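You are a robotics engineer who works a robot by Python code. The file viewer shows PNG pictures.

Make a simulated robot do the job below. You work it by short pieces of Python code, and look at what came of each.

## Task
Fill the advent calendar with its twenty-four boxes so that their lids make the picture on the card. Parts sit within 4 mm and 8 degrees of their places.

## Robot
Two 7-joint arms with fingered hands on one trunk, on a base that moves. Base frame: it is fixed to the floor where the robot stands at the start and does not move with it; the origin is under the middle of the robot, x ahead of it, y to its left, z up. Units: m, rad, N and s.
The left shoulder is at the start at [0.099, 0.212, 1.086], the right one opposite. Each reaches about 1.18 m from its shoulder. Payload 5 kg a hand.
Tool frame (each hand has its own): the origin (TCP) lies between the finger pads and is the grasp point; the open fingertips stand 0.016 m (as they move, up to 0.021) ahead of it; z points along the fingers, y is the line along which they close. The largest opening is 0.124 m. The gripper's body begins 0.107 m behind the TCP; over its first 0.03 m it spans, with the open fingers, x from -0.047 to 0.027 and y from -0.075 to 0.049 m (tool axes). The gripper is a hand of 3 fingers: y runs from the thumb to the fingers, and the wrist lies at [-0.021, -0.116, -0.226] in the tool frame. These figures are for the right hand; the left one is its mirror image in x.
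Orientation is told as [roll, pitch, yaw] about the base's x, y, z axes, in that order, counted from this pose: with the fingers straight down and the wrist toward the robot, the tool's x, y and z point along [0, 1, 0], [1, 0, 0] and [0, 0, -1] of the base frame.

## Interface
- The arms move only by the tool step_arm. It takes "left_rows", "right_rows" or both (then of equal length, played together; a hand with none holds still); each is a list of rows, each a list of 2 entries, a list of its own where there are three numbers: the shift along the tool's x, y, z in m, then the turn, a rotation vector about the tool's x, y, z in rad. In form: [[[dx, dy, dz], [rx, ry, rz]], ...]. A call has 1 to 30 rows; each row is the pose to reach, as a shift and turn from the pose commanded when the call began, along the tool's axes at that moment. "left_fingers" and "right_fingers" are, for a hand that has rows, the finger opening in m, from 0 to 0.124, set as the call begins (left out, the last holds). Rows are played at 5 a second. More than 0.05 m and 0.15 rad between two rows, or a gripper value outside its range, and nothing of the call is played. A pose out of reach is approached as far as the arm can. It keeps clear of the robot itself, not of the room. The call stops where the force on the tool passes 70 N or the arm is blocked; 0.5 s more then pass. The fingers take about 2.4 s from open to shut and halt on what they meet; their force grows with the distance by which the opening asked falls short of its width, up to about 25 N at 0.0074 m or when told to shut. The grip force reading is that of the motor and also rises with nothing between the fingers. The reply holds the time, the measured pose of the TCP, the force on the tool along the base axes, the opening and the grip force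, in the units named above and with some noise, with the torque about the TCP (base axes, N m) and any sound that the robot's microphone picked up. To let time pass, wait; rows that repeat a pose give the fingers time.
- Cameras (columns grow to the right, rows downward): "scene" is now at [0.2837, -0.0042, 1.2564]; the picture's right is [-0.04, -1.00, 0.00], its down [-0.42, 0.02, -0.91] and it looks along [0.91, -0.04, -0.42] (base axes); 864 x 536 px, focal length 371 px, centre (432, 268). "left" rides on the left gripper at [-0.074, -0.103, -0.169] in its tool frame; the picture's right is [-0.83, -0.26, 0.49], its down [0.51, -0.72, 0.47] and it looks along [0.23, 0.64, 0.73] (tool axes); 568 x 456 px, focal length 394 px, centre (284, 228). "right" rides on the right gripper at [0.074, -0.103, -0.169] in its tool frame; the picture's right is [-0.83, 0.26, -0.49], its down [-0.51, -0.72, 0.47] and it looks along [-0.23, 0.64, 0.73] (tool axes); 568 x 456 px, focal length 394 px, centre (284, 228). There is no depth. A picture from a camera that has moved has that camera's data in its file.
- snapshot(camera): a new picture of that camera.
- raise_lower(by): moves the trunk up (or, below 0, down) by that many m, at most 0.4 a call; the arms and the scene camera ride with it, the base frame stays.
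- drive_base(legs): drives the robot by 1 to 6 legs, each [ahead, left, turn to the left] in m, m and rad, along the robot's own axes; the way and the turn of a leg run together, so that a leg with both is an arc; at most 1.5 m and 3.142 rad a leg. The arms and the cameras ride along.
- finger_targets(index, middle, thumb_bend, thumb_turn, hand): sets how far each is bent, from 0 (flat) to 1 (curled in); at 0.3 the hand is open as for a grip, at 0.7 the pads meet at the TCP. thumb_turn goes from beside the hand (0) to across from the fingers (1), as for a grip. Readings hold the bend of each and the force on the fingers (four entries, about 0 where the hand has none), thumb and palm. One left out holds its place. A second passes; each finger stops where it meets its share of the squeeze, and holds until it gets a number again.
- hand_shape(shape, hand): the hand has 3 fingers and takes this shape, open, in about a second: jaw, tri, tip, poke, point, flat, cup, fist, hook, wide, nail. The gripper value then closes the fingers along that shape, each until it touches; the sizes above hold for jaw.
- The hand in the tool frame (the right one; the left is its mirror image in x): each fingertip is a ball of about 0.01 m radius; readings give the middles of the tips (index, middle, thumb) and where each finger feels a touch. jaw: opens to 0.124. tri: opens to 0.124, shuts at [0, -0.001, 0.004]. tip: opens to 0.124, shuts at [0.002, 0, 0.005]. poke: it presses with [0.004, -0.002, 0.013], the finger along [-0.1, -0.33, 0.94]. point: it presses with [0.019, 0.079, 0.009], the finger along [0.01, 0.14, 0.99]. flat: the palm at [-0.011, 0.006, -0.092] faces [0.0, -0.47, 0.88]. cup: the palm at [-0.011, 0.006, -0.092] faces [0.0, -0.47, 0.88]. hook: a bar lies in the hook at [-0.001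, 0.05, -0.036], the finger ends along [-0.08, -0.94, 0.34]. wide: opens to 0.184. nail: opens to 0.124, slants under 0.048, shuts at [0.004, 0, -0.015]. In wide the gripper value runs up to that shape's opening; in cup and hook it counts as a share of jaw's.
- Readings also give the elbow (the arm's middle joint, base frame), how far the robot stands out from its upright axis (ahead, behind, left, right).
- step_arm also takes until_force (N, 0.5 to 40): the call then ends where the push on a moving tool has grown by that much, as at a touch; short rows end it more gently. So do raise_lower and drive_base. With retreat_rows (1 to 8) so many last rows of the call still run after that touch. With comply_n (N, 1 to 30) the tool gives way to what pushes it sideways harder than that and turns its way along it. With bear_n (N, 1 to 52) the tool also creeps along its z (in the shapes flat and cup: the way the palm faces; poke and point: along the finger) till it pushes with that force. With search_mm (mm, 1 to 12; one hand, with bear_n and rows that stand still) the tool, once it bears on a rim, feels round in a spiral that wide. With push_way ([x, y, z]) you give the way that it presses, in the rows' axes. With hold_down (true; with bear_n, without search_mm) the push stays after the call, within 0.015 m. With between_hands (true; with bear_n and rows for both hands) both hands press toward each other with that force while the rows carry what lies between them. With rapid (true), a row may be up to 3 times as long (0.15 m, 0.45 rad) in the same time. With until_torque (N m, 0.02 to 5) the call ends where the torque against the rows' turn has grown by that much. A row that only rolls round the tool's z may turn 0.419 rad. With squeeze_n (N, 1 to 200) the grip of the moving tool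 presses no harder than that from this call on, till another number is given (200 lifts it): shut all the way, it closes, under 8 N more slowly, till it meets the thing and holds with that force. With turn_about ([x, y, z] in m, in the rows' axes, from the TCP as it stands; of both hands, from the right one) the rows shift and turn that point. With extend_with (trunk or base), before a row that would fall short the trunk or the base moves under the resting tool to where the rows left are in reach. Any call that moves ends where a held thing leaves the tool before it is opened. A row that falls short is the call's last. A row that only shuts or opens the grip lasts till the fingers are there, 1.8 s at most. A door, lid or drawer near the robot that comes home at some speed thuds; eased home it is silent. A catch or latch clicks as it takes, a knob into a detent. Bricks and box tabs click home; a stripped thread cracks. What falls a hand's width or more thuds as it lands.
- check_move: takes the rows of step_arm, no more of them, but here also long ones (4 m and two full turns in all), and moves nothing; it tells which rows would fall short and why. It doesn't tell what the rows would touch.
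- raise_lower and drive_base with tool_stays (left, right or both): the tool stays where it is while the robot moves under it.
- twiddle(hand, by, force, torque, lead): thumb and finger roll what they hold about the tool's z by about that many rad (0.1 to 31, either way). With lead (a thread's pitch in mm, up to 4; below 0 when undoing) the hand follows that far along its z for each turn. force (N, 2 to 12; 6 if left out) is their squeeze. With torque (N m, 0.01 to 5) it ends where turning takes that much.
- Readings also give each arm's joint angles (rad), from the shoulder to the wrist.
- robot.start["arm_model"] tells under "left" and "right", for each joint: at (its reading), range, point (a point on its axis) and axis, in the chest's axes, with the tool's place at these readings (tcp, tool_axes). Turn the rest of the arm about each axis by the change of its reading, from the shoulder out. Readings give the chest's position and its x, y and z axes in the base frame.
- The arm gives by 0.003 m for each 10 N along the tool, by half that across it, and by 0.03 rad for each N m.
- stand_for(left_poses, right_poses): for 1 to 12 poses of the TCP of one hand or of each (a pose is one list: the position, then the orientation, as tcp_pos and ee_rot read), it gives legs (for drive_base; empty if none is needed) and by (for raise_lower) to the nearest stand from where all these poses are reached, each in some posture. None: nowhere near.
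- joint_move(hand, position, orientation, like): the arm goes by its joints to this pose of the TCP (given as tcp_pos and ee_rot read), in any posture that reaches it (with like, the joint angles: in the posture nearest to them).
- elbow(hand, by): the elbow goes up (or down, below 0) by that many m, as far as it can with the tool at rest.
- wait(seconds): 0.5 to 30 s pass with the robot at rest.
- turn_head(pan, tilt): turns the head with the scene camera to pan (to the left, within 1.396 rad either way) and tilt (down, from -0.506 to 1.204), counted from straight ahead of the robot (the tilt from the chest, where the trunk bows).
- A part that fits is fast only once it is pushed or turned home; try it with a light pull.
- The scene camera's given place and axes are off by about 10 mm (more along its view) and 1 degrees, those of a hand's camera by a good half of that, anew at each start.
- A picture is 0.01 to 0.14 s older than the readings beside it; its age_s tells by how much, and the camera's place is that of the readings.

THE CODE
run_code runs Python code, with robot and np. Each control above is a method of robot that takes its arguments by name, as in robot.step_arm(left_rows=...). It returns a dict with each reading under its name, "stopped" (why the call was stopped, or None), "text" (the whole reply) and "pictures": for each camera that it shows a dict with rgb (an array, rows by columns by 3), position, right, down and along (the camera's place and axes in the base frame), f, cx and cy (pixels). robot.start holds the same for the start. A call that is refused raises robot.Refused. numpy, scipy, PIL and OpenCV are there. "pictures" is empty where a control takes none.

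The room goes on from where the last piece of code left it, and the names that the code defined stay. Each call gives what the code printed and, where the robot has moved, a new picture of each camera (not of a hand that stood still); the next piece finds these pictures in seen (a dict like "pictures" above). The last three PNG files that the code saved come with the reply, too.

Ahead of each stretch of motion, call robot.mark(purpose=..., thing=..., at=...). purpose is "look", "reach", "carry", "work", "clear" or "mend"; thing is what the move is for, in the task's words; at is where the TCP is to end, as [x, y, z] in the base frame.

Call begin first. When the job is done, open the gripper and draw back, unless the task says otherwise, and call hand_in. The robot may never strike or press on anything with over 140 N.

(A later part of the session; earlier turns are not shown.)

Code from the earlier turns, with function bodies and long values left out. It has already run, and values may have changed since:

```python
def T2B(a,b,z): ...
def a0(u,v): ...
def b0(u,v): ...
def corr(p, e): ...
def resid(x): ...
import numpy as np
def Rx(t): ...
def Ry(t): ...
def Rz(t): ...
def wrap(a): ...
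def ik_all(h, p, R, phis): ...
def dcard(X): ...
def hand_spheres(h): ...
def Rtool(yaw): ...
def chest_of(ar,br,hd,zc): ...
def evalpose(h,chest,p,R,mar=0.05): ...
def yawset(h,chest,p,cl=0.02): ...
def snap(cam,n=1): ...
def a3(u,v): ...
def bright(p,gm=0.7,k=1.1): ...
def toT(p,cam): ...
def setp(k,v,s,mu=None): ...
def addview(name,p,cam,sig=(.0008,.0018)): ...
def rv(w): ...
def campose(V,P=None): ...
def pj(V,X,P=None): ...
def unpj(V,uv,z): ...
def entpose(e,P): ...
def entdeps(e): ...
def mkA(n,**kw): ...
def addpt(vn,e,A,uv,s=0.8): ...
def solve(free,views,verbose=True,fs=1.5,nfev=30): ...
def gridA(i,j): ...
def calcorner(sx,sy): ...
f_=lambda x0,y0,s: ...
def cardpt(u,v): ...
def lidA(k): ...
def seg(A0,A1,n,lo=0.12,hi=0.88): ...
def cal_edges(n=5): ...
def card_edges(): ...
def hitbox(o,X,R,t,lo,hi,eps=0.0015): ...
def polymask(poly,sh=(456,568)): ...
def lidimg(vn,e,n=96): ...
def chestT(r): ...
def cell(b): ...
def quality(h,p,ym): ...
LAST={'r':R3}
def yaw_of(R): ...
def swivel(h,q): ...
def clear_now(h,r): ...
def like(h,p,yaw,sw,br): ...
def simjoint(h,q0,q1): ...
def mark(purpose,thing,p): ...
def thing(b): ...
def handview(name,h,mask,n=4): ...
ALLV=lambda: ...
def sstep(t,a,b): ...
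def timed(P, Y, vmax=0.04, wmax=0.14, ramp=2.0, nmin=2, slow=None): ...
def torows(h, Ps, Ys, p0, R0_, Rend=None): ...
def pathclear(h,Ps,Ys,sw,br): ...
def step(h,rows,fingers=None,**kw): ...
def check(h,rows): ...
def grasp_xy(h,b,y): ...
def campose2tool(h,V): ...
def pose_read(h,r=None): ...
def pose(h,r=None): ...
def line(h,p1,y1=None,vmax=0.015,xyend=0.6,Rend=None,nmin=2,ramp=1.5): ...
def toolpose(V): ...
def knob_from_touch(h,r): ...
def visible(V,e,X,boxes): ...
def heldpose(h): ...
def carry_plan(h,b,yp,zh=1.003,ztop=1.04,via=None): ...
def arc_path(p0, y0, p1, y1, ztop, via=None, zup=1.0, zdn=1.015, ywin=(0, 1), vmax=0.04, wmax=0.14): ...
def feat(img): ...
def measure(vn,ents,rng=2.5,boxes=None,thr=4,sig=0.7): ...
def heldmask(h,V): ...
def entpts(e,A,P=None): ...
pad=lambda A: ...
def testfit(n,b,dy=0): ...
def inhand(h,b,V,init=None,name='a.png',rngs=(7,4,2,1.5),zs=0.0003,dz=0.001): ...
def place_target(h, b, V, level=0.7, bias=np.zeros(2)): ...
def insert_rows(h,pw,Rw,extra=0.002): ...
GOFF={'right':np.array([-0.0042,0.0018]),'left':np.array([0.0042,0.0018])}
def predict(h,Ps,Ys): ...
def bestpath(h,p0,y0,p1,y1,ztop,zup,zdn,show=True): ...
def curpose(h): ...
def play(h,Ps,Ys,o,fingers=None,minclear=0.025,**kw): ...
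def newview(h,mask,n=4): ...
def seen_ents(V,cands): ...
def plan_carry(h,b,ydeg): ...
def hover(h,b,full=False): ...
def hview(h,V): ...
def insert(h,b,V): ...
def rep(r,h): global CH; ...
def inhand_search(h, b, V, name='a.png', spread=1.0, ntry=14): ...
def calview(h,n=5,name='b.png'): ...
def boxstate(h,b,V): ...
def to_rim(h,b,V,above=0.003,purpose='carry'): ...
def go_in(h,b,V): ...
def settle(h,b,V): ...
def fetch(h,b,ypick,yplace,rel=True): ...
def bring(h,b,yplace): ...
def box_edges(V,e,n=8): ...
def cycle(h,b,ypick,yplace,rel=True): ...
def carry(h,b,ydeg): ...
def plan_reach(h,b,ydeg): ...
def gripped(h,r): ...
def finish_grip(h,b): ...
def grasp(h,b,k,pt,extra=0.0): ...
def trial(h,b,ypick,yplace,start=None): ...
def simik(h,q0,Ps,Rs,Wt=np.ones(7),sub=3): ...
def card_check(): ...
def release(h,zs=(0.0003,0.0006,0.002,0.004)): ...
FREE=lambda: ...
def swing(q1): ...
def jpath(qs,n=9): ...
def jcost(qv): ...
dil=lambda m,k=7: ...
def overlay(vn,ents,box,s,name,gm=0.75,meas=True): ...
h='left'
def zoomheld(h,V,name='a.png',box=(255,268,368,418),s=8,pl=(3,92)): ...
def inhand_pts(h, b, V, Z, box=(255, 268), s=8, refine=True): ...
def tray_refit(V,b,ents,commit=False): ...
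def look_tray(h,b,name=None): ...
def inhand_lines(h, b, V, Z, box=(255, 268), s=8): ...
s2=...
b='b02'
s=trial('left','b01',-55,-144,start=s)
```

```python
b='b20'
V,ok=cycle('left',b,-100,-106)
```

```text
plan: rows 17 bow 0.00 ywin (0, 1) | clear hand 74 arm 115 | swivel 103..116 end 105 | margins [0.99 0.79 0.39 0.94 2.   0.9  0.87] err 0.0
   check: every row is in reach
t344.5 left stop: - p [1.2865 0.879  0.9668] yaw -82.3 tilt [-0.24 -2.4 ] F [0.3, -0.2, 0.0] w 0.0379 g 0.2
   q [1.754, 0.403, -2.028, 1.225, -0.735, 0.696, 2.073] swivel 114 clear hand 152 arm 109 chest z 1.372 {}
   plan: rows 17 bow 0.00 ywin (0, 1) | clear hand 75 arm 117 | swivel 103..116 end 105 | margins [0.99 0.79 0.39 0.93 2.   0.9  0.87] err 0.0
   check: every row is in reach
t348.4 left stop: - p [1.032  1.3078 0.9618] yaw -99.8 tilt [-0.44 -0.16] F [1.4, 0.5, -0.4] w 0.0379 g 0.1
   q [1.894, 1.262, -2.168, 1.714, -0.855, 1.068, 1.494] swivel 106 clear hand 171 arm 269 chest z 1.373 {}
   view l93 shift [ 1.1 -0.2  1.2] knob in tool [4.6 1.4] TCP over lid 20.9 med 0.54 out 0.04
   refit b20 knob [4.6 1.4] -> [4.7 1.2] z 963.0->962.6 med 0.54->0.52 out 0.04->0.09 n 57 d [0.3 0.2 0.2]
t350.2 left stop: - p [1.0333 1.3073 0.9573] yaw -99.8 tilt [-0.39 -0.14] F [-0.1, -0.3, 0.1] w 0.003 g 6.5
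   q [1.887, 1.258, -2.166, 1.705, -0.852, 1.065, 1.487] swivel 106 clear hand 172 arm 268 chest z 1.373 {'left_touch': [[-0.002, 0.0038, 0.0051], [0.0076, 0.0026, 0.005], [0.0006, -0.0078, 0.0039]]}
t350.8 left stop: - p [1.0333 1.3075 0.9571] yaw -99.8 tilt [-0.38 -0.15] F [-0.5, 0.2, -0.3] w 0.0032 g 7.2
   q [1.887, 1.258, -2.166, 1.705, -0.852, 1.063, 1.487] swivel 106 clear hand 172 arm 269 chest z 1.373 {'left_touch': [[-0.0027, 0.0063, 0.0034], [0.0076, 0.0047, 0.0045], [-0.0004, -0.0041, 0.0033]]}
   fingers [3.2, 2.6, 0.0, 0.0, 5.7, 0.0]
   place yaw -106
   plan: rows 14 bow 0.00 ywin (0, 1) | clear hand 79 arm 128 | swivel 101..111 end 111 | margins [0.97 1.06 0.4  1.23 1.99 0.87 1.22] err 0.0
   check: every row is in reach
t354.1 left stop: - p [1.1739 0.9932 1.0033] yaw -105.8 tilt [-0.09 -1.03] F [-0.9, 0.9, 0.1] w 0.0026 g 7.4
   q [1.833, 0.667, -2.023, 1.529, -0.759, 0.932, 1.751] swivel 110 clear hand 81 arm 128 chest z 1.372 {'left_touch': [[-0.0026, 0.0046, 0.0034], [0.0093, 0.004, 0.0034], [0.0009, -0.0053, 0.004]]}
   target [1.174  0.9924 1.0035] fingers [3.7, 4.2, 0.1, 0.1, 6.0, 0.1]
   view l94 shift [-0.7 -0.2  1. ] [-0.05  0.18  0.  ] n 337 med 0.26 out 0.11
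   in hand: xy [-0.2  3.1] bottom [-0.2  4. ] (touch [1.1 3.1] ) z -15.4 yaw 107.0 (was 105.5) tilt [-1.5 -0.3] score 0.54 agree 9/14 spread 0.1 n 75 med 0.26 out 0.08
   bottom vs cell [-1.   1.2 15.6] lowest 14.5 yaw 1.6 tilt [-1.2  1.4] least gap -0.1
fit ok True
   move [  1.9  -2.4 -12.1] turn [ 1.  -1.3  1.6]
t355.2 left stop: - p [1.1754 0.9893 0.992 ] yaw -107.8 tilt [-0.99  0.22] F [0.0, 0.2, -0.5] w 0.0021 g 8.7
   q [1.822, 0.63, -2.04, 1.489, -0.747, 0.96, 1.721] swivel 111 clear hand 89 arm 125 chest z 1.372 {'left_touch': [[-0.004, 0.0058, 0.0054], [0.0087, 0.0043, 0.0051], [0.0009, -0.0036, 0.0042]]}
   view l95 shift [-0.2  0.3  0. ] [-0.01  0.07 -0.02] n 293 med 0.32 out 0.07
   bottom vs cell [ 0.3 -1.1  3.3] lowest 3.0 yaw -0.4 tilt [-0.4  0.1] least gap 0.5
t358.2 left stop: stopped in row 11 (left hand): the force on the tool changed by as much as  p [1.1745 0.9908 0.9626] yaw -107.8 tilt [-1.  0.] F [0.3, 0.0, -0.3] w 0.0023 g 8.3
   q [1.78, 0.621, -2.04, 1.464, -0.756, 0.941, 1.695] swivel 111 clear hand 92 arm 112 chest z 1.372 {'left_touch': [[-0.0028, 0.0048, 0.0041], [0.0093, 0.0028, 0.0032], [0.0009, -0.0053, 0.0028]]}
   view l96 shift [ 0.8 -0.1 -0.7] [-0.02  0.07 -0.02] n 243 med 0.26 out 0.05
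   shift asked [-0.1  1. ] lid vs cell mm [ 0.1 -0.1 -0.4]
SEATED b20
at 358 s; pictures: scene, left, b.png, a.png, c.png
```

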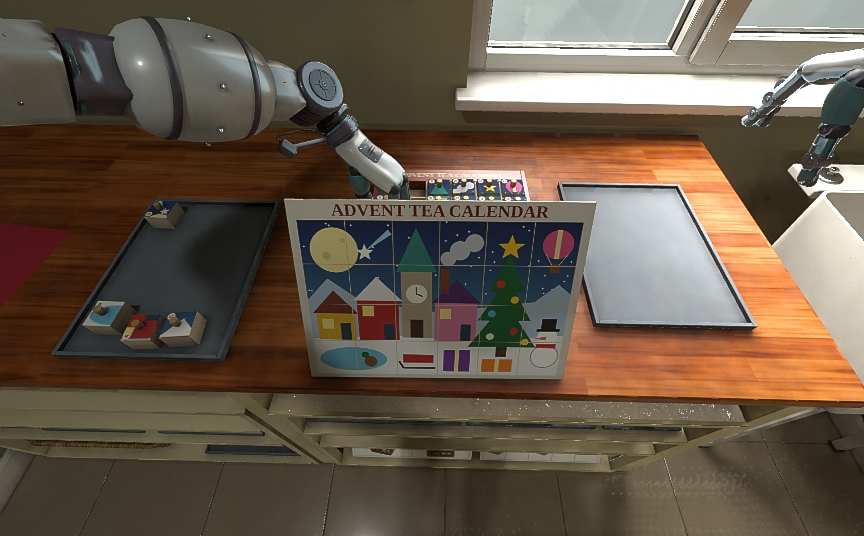

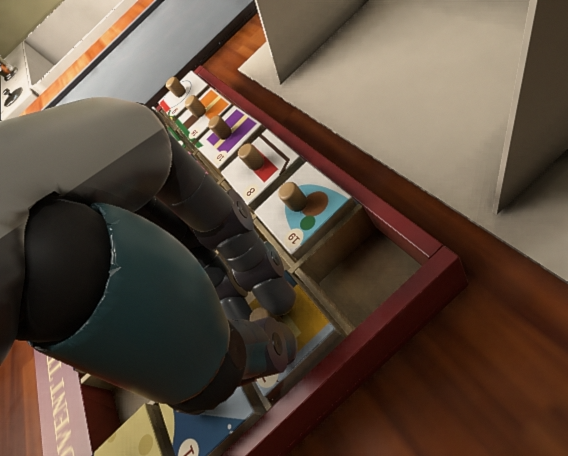

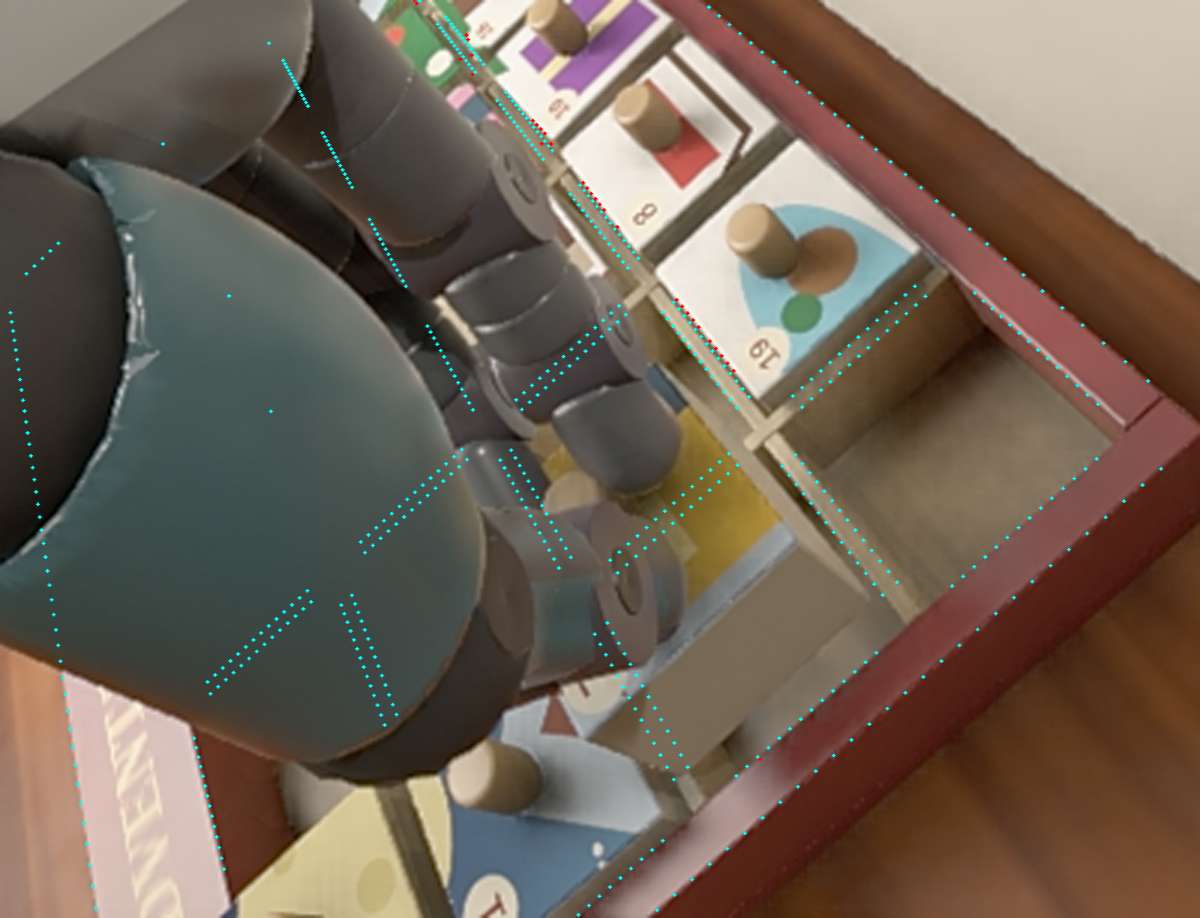

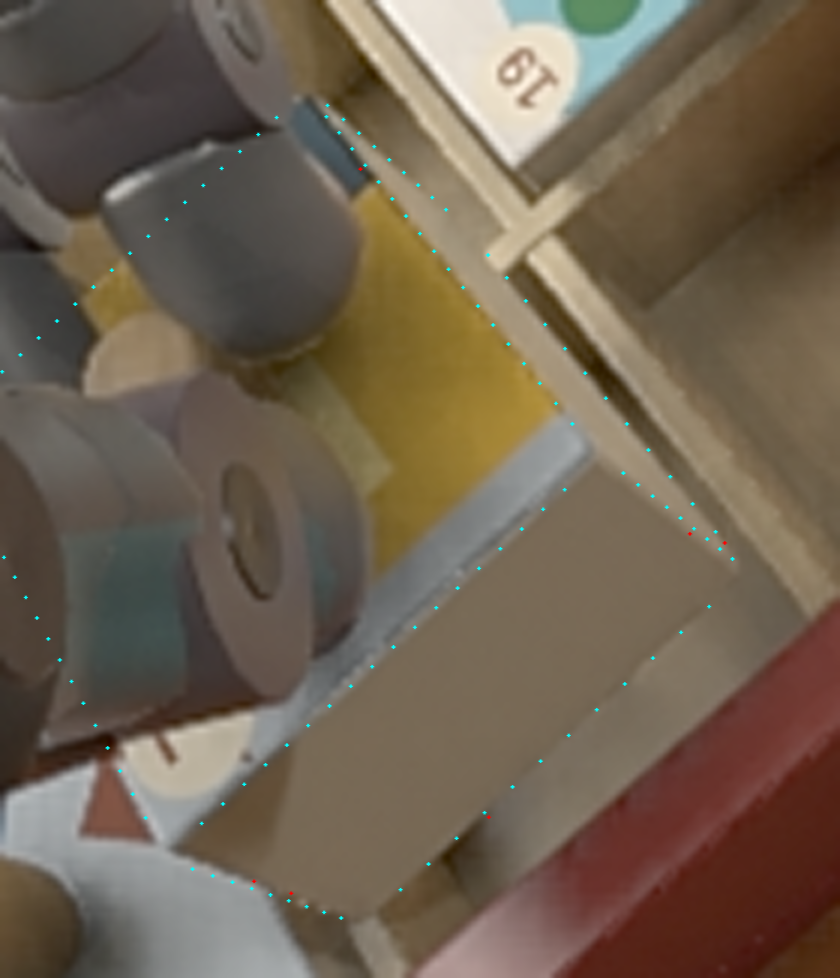

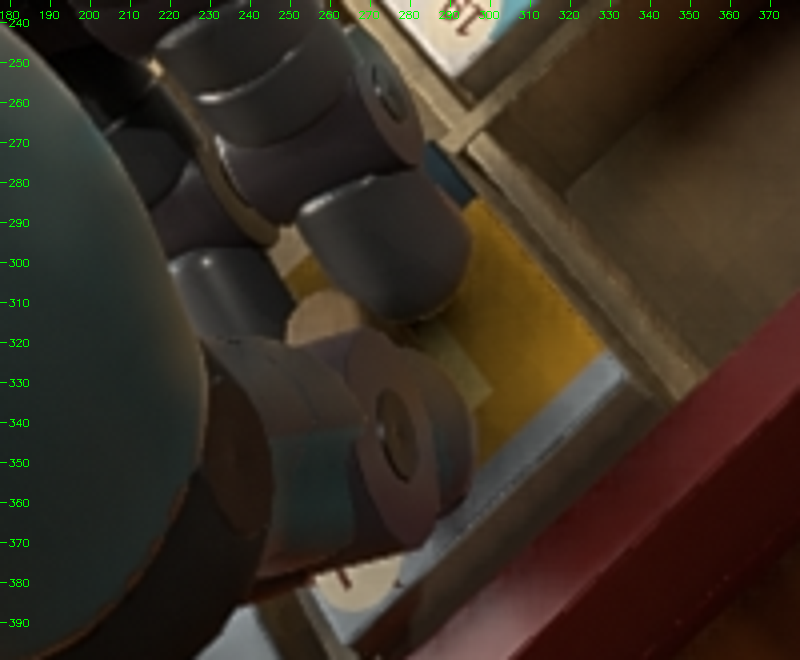

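```python
s=trial('left','b30',-120,-122)
s=trial('left','b11',-98,-107,start=s)
```

```text
b30 pick -120
   plan: rows 18 bow 0.00 ywin (0, 1) | clear hand 82 arm 115 | swivel 99..111 end 103 | margins [0.98 1.04 0.38 1.19 1.91 0.5  1.28] err 0.0
      q [ 1.92  1.41 -2.18  1.56 -0.94  1.45  1.01] max step 0.07
   place -122
   plan: rows 20 bow 0.05 ywin (0, 1) | clear hand 63 arm 90 | swivel 97..111 end 111 | margins [0.95 1.05 0.39 1.26 1.91 0.45 1.4 ] err 0.0
      q [ 1.79  0.65 -2.04  1.58 -0.8   1.02  1.55] max step 0.06
b11 pick -98
   plan: rows 15 bow 0.10 ywin (0, 1) | clear hand 66 arm 94 | swivel 97..111 end 100 | margins [0.94 1.05 0.34 1.29 1.86 0.86 1.38] err 0.0
      q [ 1.97  1.49 -2.22  1.91 -0.99  1.08  1.55] max step 0.09
   place -107
   plan: rows 19 bow 0.05 ywin (0, 1) | clear hand 68 arm 113 | swivel 95..111 end 111 | margins [0.91 0.87 0.35 0.96 1.86 0.82 1.25] err 0.0
      q [ 1.74  0.47 -1.99  1.26 -0.73  0.98  1.68] max step 0.09
at 358 s; pictures: none, as the robot has not moved
```

```python
_gripped0=gripped
def gripped(h,r):
    f=r[h+'_finger forces']
    return _gripped0(h,r) or (f[4]>4 and f[0]+f[1]>4.5 and r[h+'_opening']<0.0045) if (h+'_opening') in r else _gripped0(h,r)
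print([k for k in LAST['r'] if k.startswith('left')])
```

```text
['left_tcp_pos', 'left_ee_rot', 'left_ft_force', 'left_torque', 'left_grip_width', 'left_grasp_force', 'left_shape', 'left_bend', 'left_finger forces', 'left_fingertips', 'left_touch', 'left_joint angles', 'left_elbow', "left joints allow a turn about the tool's z of"]
at 358 s; pictures: none, as the robot has not moved
```

```python
gripped=_gripped0
b='b30'
V,ok=cycle('left',b,-120,-122)
```

```text
plan: rows 18 bow 0.00 ywin (0, 1) | clear hand 82 arm 115 | swivel 99..111 end 103 | margins [0.98 1.04 0.38 1.19 1.91 0.5  1.28] err 0.0
   check: every row is in reach
t360.7 left stop: - p [1.1757 0.9894 0.967 ] yaw -107.8 tilt [-0.99  0.19] F [-0.3, 0.1, -0.3] w 0.0364 g 0.1
   q [1.785, 0.623, -2.04, 1.468, -0.756, 0.942, 1.698] swivel 111 clear hand 92 arm 114 chest z 1.372 {}
   plan: rows 18 bow 0.00 ywin (0, 1) | clear hand 83 arm 117 | swivel 99..111 end 103 | margins [0.98 1.04 0.38 1.19 1.91 0.5  1.28] err 0.0
   check: every row is in reach
t364.8 left stop: - p [0.9587 1.4708 0.9603] yaw -119.7 tilt [-0.53 -0.04] F [-0.7, 0.6, 0.9] w 0.0364 g 0.0
   q [1.887, 1.41, -2.143, 1.552, -0.941, 1.459, 1.016] swivel 103 clear hand 318 arm 406 chest z 1.371 {}
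   view l97 shift [ 1.2 -0.6 -0.2] knob in tool [4.3 1.6] TCP over lid 18.1 med 0.51 out 0.24
   refit b30 knob [4.3 1.6] -> [3.9 1.4] z 960.1->959.6 med 0.51->0.55 out 0.24->0.12 n 49 d [-0.7  0.9 -1.2]
t367.7 left stop: - p [0.9604 1.4706 0.962 ] yaw -119.7 tilt [-0.41 -0.04] F [-0.5, -0.4, -0.5] w 0.0034 g 8.7
   q [1.887, 1.408, -2.143, 1.55, -0.941, 1.457, 1.016] swivel 103 clear hand 318 arm 406 chest z 1.371 {'left_touch': [[-0.0021, 0.0065, 0.0035], [0.0091, 0.0067, 0.0037], [0.0024, -0.0018, 0.0036]]}
   fingers [4.0, 3.1, 0.0, 0.0, 6.1, 0.0]
   place yaw -123
   plan: rows 18 bow 0.05 ywin (0, 1) | clear hand 61 arm 108 | swivel 96..109 end 109 | margins [0.98 1.08 0.43 1.26 1.91 0.45 1.39] err 0.0
   check: every row is in reach
t371.8 left stop: - p [1.1178 0.9967 1.0012] yaw -123.0 tilt [-0.78 -0.96] F [-0.8, -0.3, 0.1] w 0.0027 g 9.5
   q [1.792, 0.688, -1.969, 1.604, -0.813, 1.093, 1.587] swivel 107 clear hand 67 arm 107 chest z 1.372 {'left_touch': [[-0.002, 0.0085, 0.0038], [0.0097, 0.0075, 0.0042], [0.0021, -0.0005, 0.0034]]}
   target [1.119  0.9939 1.0035] fingers [5.8, 5.8, 0.1, 0.0, 7.1, 0.0]
   view l98 shift [-0.5 -0.5 -0.7] [ 0.01  0.04 -0.01] n 78 med 0.22 out 0.01
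   in hand: xy [3.3 3.2] bottom [1.9 3.6] (touch [5.6 3.6] ) z -17.5 yaw 123.6 (was 122.2) tilt [-1.8  1.4] score 0.53 agree 5/14 spread 0.1 n 50 med 0.23 out 0.04
   bottom vs cell [-3.3  1.3  9.7] lowest 9.1 yaw 1.1 tilt [-1.  -0.5] least gap -2.0
fit ok True
   move [ 4.1 -1.1 -6.3] turn [-0.6 -0.5  1.1]
t372.7 left stop: - p [1.1213 0.9919 0.9952] yaw -124.1 tilt [-1.36 -1.51] F [-0.2, 0.8, 0.3] w 0.0027 g 9.6
   q [1.775, 0.674, -1.96, 1.574, -0.799, 1.112, 1.559] swivel 107 clear hand 73 arm 106 chest z 1.372 {'left_touch': [[-0.0023, 0.0076, 0.005], [0.0088, 0.0086, 0.004], [0.0026, -0.0009, 0.0045]]}
   view l99 shift [0.4 1.4 0.1] [ 0.01 -0.01  0.01] n 78 med 0.21 out 0.01
   bottom vs cell [ 0.5 -2.1  4.6] lowest 4.3 yaw 0.0 tilt [-0.5  0.1] least gap -0.4
   move [-0.2  1.8 -1.1] turn [ 0.1 -0.4  0. ]
t373.1 left stop: - p [1.1212 0.9953 0.9935] yaw -124.0 tilt [-1.8  -0.95] F [-0.2, 0.3, 0.3] w 0.0027 g 9.9
   q [1.775, 0.67, -1.963, 1.567, -0.799, 1.119, 1.56] swivel 107 clear hand 75 arm 106 chest z 1.372 {'left_touch': [[-0.0012, 0.0079, 0.0037], [0.009, 0.0075, 0.005], [0.0023, -0.0008, 0.0035]]}
   view l100 shift [ 0.2 -0.6  1. ] [-0.08 -0.07 -0.09] n 79 med 0.23 out 0.00
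   bottom vs cell [-0.2 -0.3  3.8] lowest 3.5 yaw 0.0 tilt [-0.1 -0.4] least gap 1.5
t375.9 left stop: stopped in row 11 (left hand): the force on the tool changed by as much as  p [1.1222 0.9959 0.9641] yaw -124.0 tilt [-1.64 -1.04] F [-0.4, -1.2, 0.4] w 0.0027 g 9.7
   q [1.733, 0.658, -1.969, 1.543, -0.813, 1.1, 1.536] swivel 108 clear hand 80 arm 94 chest z 1.372 {'left_touch': [[-0.0025, 0.0089, 0.0031], [0.0085, 0.0081, 0.0044], [0.0023, -0.0014, 0.0031]]}
   view l101 shift [-0.6 -0.3 -0.3] [ 0.01  0.02 -0.03] n 61 med 0.20 out 0.00
   shift asked [0.1 0.5] lid vs cell mm [-0.1  0.4 -0.5]
SEATED b30
at 376 s; pictures: scene, left, b.png, a.png, c.png
```

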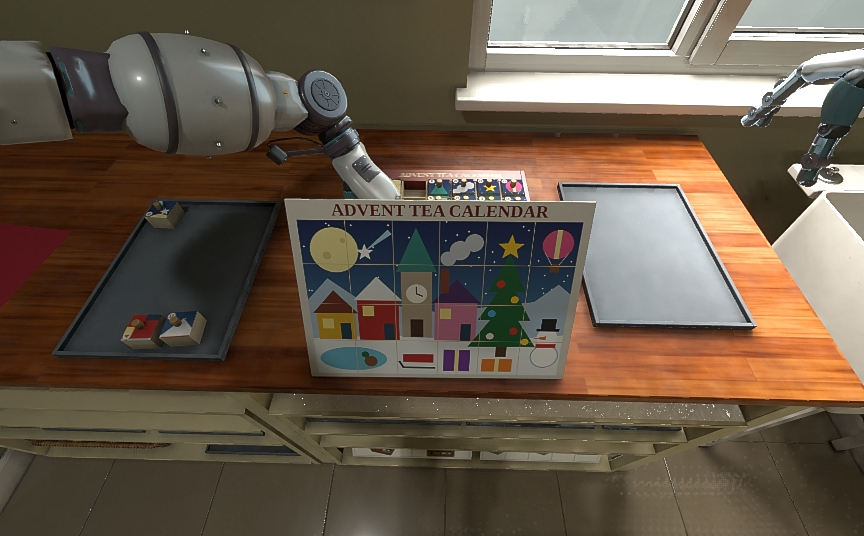

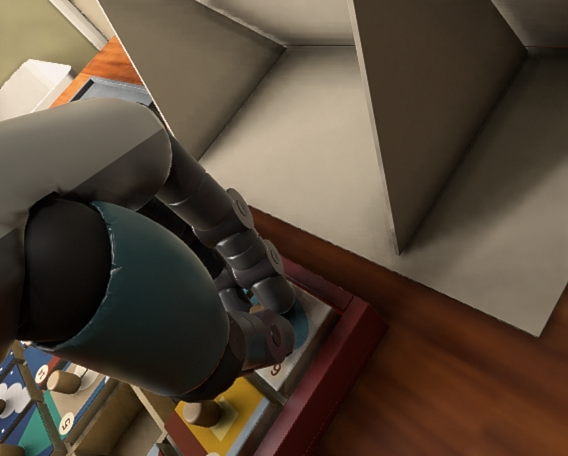

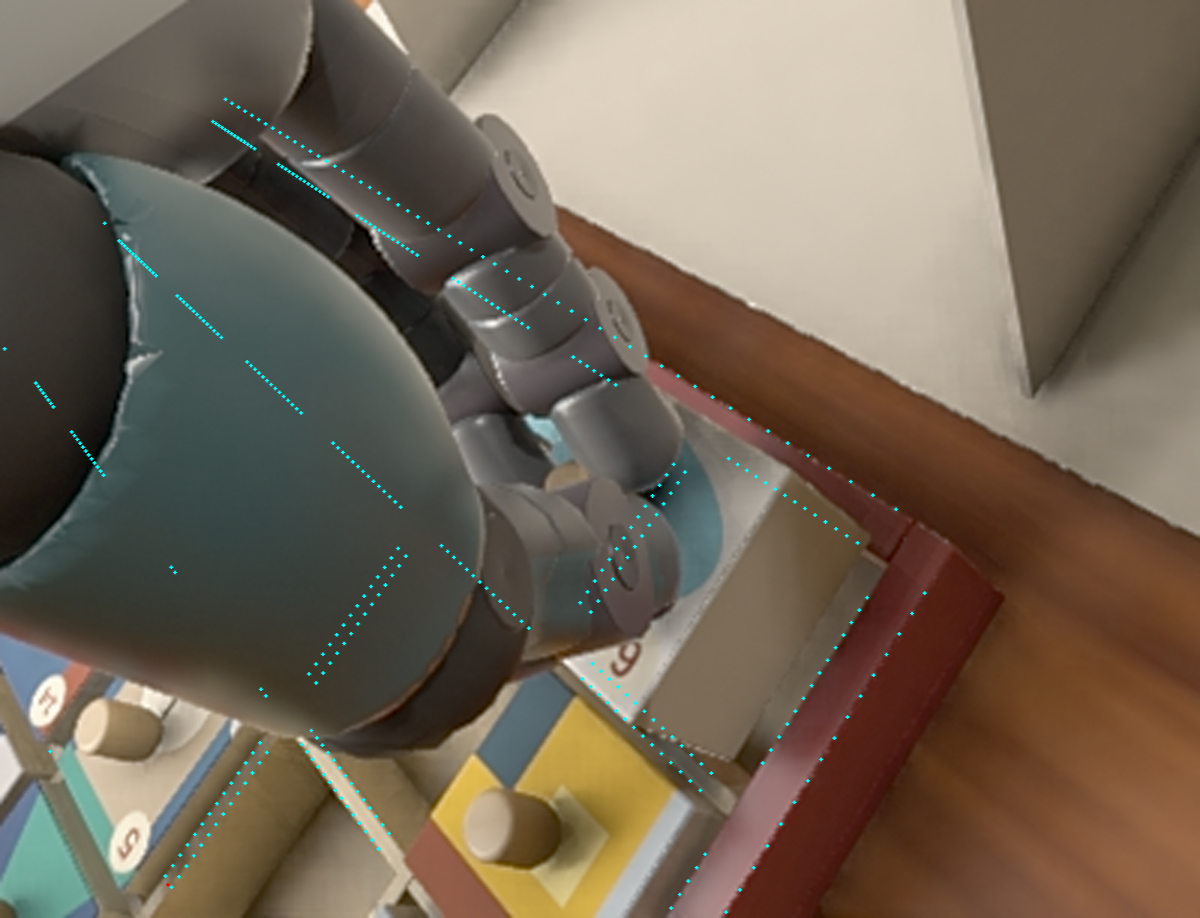

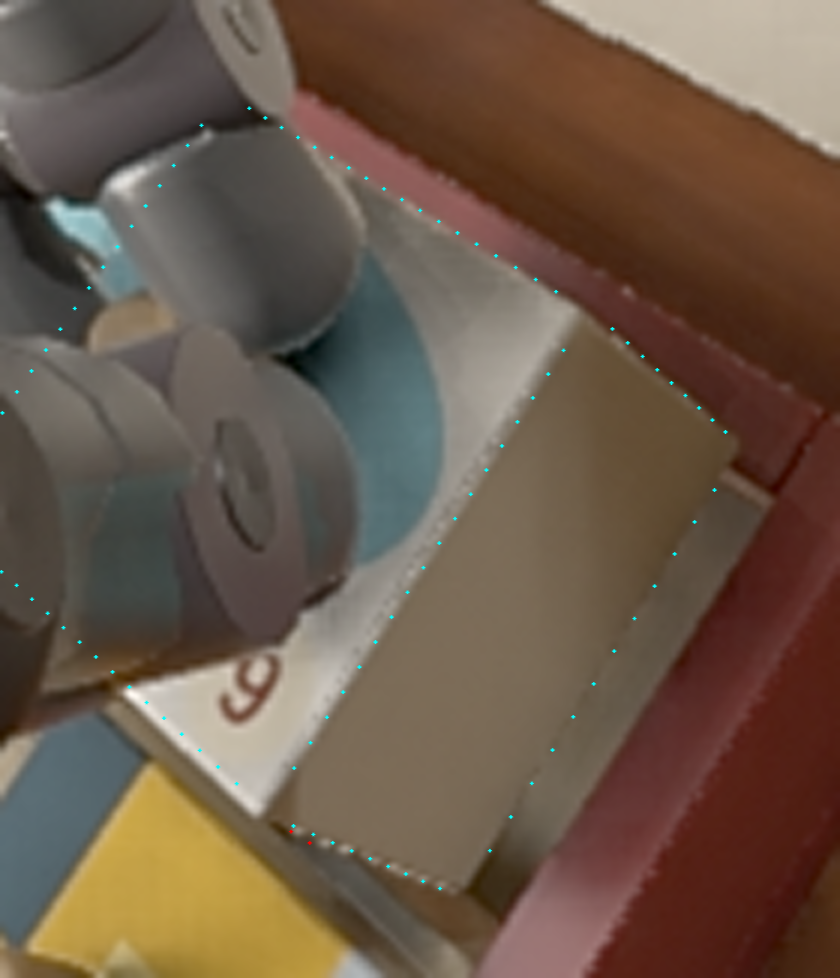

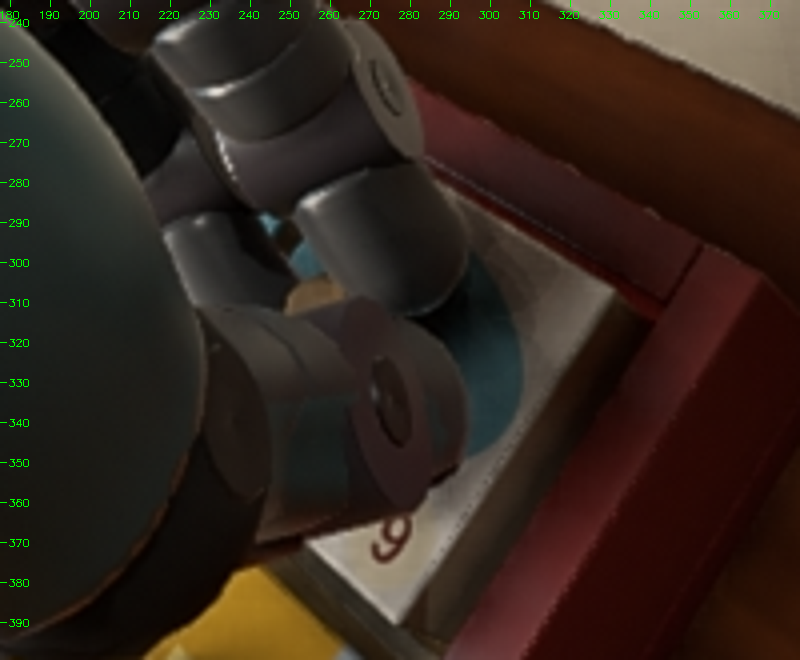

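```python
b='b11'
V,ok=cycle('left',b,-98,-107)
```

```text
plan: rows 15 bow 0.10 ywin (0, 1) | clear hand 71 arm 95 | swivel 97..108 end 100 | margins [1.03 1.05 0.44 1.27 1.86 0.85 1.37] err 0.0
   check: every row is in reach
t377.8 left stop: - p [1.1216 0.9958 0.9661] yaw -123.9 tilt [-1.76 -0.98] F [0.7, 0.6, 0.4] w 0.0354 g 0.0
   q [1.738, 0.66, -1.967, 1.545, -0.813, 1.101, 1.539] swivel 108 clear hand 79 arm 95 chest z 1.372 {}
   plan: rows 15 bow 0.10 ywin (0, 1) | clear hand 70 arm 95 | swivel 97..108 end 100 | margins [1.03 1.05 0.44 1.28 1.86 0.85 1.37] err 0.0
   check: every row is in reach
t381.2 left stop: - p [0.9377 1.3286 0.9609] yaw -98.2 tilt [ 0.2  -0.25] F [0.2, 0.2, 0.2] w 0.0359 g 0.1
   q [1.813, 1.496, -2.061, 1.911, -0.998, 1.084, 1.552] swivel 100 clear hand 172 arm 287 chest z 1.372 {}
   view l102 shift [ 1.8  0.4 -0.2] knob in tool [2.  0.7] TCP over lid 18.6 med 0.38 out 0.04
   refit b11 knob [2.  0.7] -> [1.9 0.5] z 960.7->960.5 med 0.38->0.39 out 0.04->0.02 n 54 d [ 0.   0.2 -0.1]
t383.0 left stop: - p [0.9382 1.3302 0.96  ] yaw -98.2 tilt [ 0.27 -0.24] F [-0.7, 0.3, 0.3] w 0.0031 g 9.8
   q [1.812, 1.499, -2.061, 1.911, -1.0, 1.084, 1.548] swivel 100 clear hand 174 arm 289 chest z 1.372 {'left_touch': [[-0.0033, 0.0053, 0.005], [0.008, 0.0026, 0.0042], [0.0005, -0.0058, 0.0039]]}
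   fingers [1.2, 1.0, 0.1, 0.0, 1.9, 0.1]
   place yaw -108
   plan: rows 18 bow 0.05 ywin (0, 1) | clear hand 68 arm 127 | swivel 94..105 end 105 | margins [1.07 0.91 0.51 1.   1.86 0.81 1.2 ] err 0.0
   check: every row is in reach
t387.1 left stop: - p [1.229  0.9387 1.002 ] yaw -107.8 tilt [-0.43 -1.15] F [-0.3, 0.1, 0.4] w 0.0015 g 10.1
   q [1.738, 0.506, -1.911, 1.292, -0.768, 1.042, 1.724] swivel 107 clear hand 140 arm 130 chest z 1.373 {'left_touch': [[-0.0016, 0.0051, 0.0045], [0.0091, 0.0035, 0.0047], [0.0013, -0.0043, 0.004]]}
   target [1.2296 0.9362 1.0035] fingers [4.8, 4.8, 0.0, 0.1, 7.7, 0.0]
   view l103 shift [-0.1 -1.1  0.5] [ 0.04 -0.   -0.03] n 335 med 0.25 out 0.03
   in hand: xy [0.1 3.6] bottom [-1.   2.2] (touch [1.5 3.3] ) z -17.0 yaw 110.4 (was 107.7) tilt [1.5 2.5] score 0.54 agree 5/14 spread 0.8 n 72 med 0.37 out 0.06
   bottom vs cell [-2.5  3.2 12.2] lowest 10.8 yaw 3.0 tilt [ 2.1 -1.3] least gap -2.6
fit ok False
NOT YET b11
at 387 s; pictures: scene, left, b.png, a.png
```

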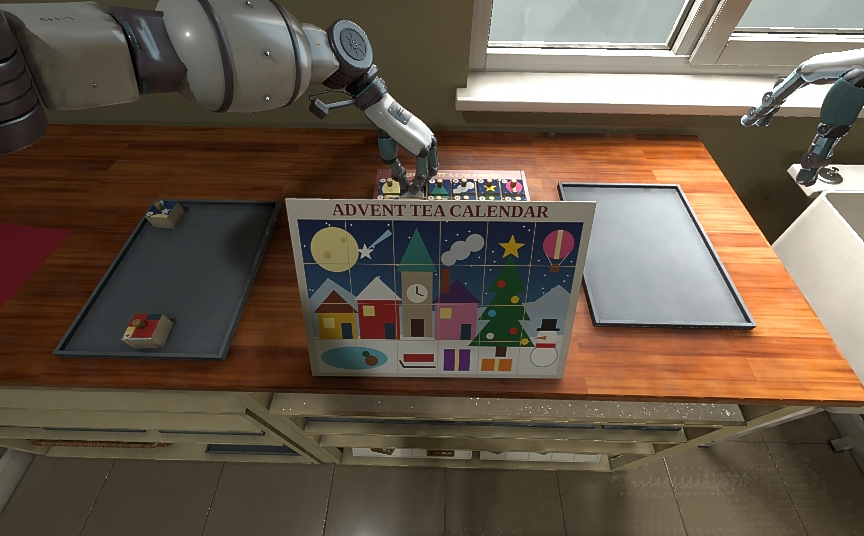

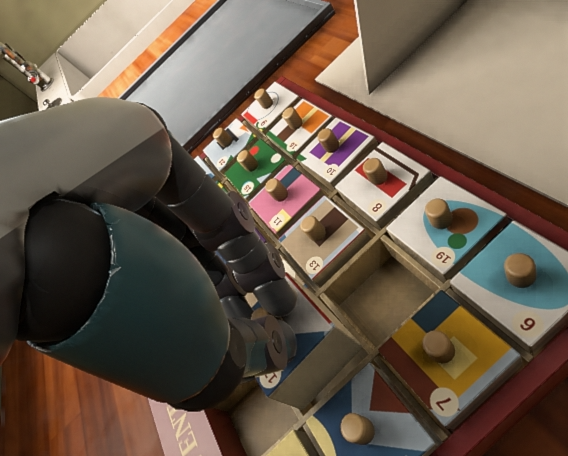

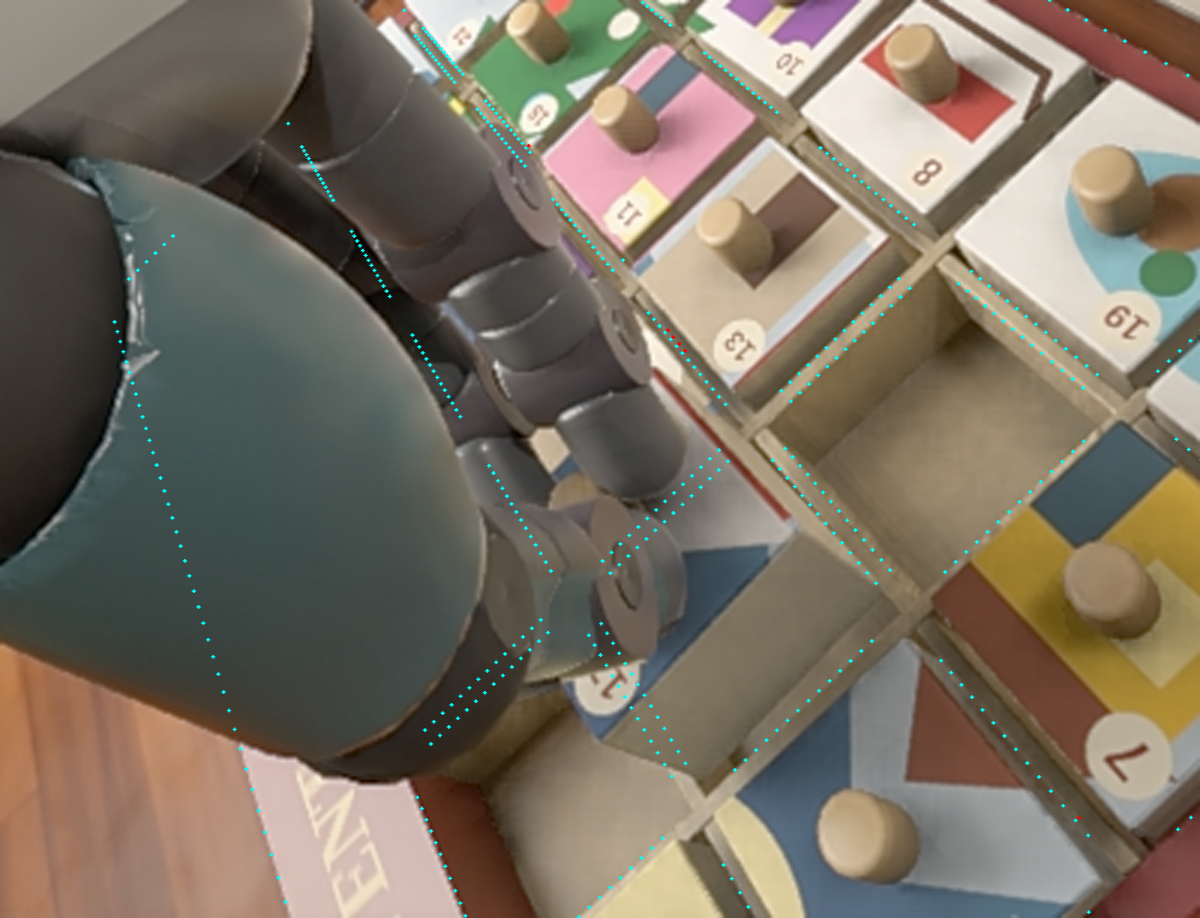

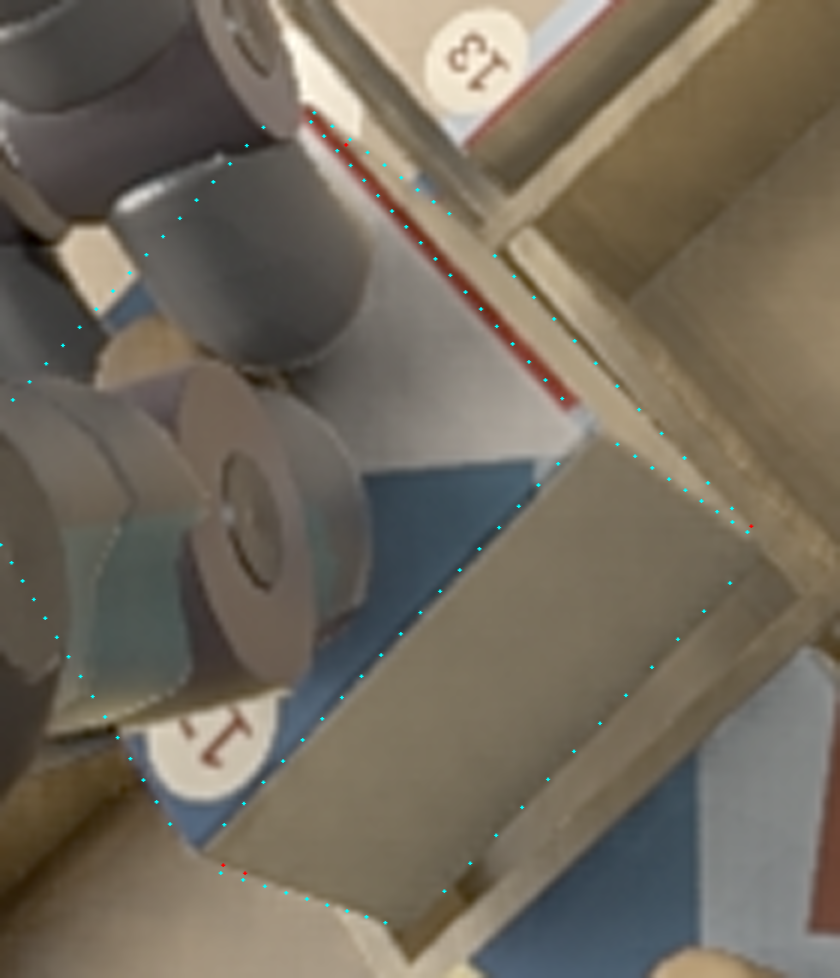

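```python
V=calview(h,8,None);zoomheld(h,V)
```

```text
view l104 shift [-0.1 -1.1  0.5] [ 0.04 -0.   -0.03] n 335 med 0.25 out 0.02
at 387 s; pictures: a.png
```

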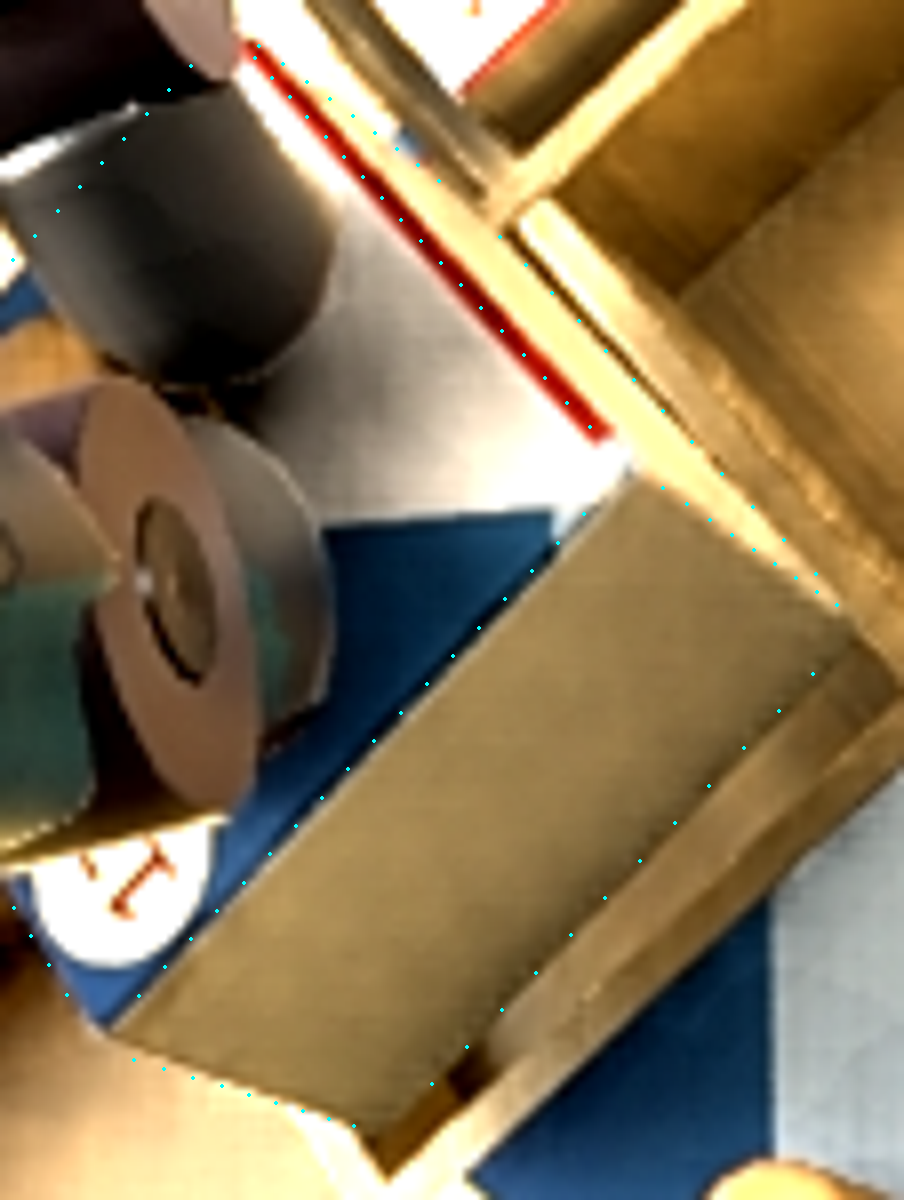

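```python
inhand_lines(h,b,V,[(292,80),(450,250),(600,418),(520,262),(590,340),(660,415),(680,503),(780,572),(540,568),(350,775),(150,990),(780,712),(620,884),(450,1065),(170,1060),(300,1107),(45,945),(80,1003),(385,137)])
boxstate(h,b,V);zoomheld(h,V)
```

```text
xy [0.2 2.8] bottom [-1.   2.5] z -17.0 yaw 110.3 tilt [-0.2  2.1] res [ 0.1  0.4  0.1  0.1 -0.2 -0.2 -1.4 -0.6 -0.6  0.1  0.6 -0.3  0.2  0.4  0.5  0.3  0.1  0.2  0.1]
   bottom vs cell [-2.2  3.1 12.1] lowest 11.6 yaw 2.9 tilt [ 0.3 -0.9] least gap -2.5
at 387 s; pictures: a.png
```

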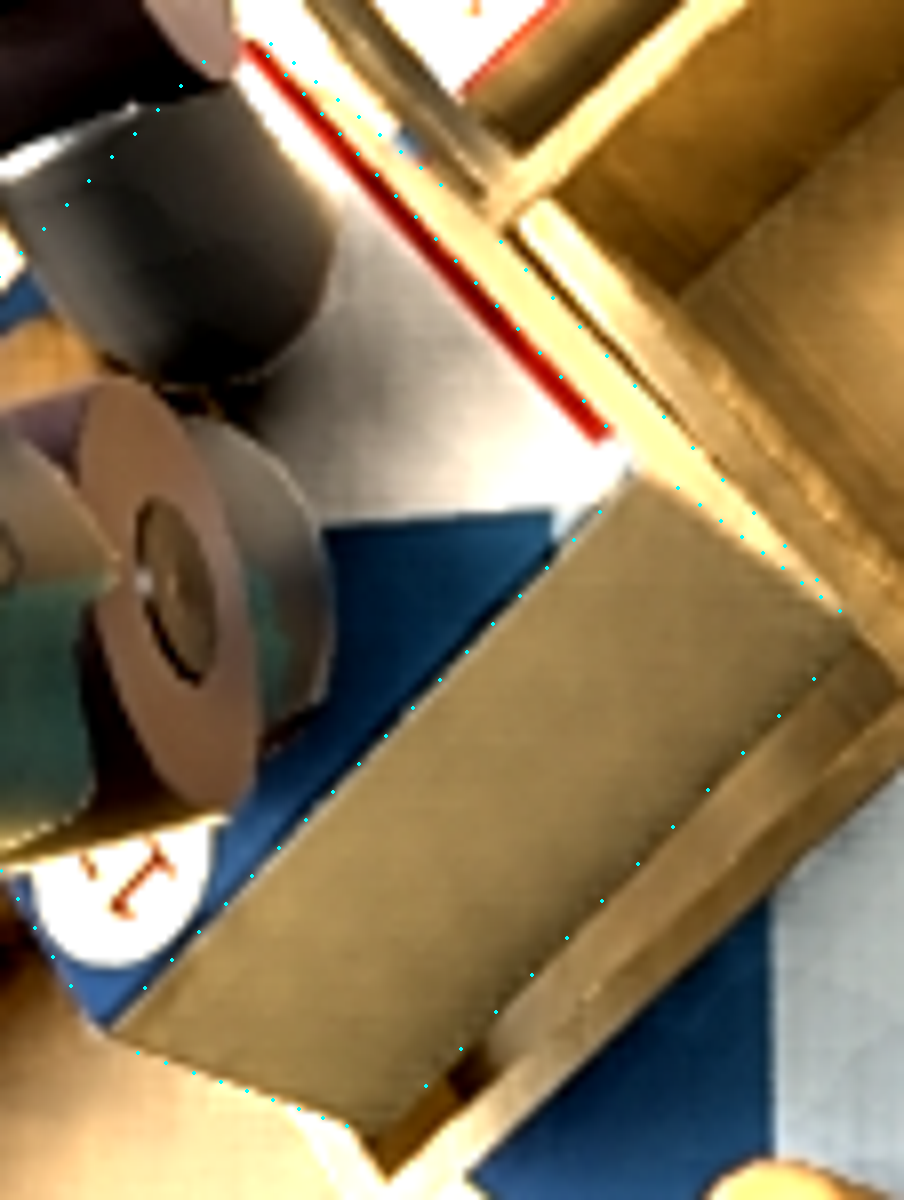

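```python
ok=settle(h,b,V);print(ok)
```

```text
move [ 1.9 -2.3 -8.8] turn [-0.5  0.5  2.9]
t388.2 left stop: - p [1.2314 0.9365 0.9924] yaw -111.1 tilt [-0.25 -1.85] F [0.0, -0.2, 0.0] w 0.0015 g 9.3
   q [1.714, 0.49, -1.895, 1.257, -0.763, 1.077, 1.658] swivel 106 clear hand 149 arm 124 chest z 1.373 {'left_touch': [[-0.0025, 0.0045, 0.0048], [0.0088, 0.0046, 0.0049], [0.0008, -0.0037, 0.0042]]}
   view l105 shift [-0.6 -1.4  1.1] [ 0.06 -0.    0.08] n 312 med 0.26 out 0.03
   bottom vs cell [-0.1 -0.2  3.2] lowest 3.1 yaw -0.2 tilt [ 0.  -0.3] least gap 1.5
t391.1 left stop: stopped in row 11 (left hand): the force on the tool changed by as much as  p [1.2296 0.9356 0.9638] yaw -111.0 tilt [-0.34 -1.8 ] F [0.1, 0.5, 1.1] w 0.0014 g 9.6
   q [1.676, 0.48, -1.897, 1.232, -0.771, 1.059, 1.632] swivel 106 clear hand 150 arm 107 chest z 1.373 {'left_touch': [[-0.0023, 0.0048, 0.0051], [0.0085, 0.0046, 0.0049], [0.001, -0.0037, 0.0031]]}
   view l106 shift [ 0.9  0.2 -0.4] [ 0.14 -0.1  -0.  ] n 288 med 0.25 out 0.04
   shift asked [0.  0.2] lid vs cell mm [-0.3  0.4 -0.4]
True
at 391 s; pictures: scene, left, c.png
```

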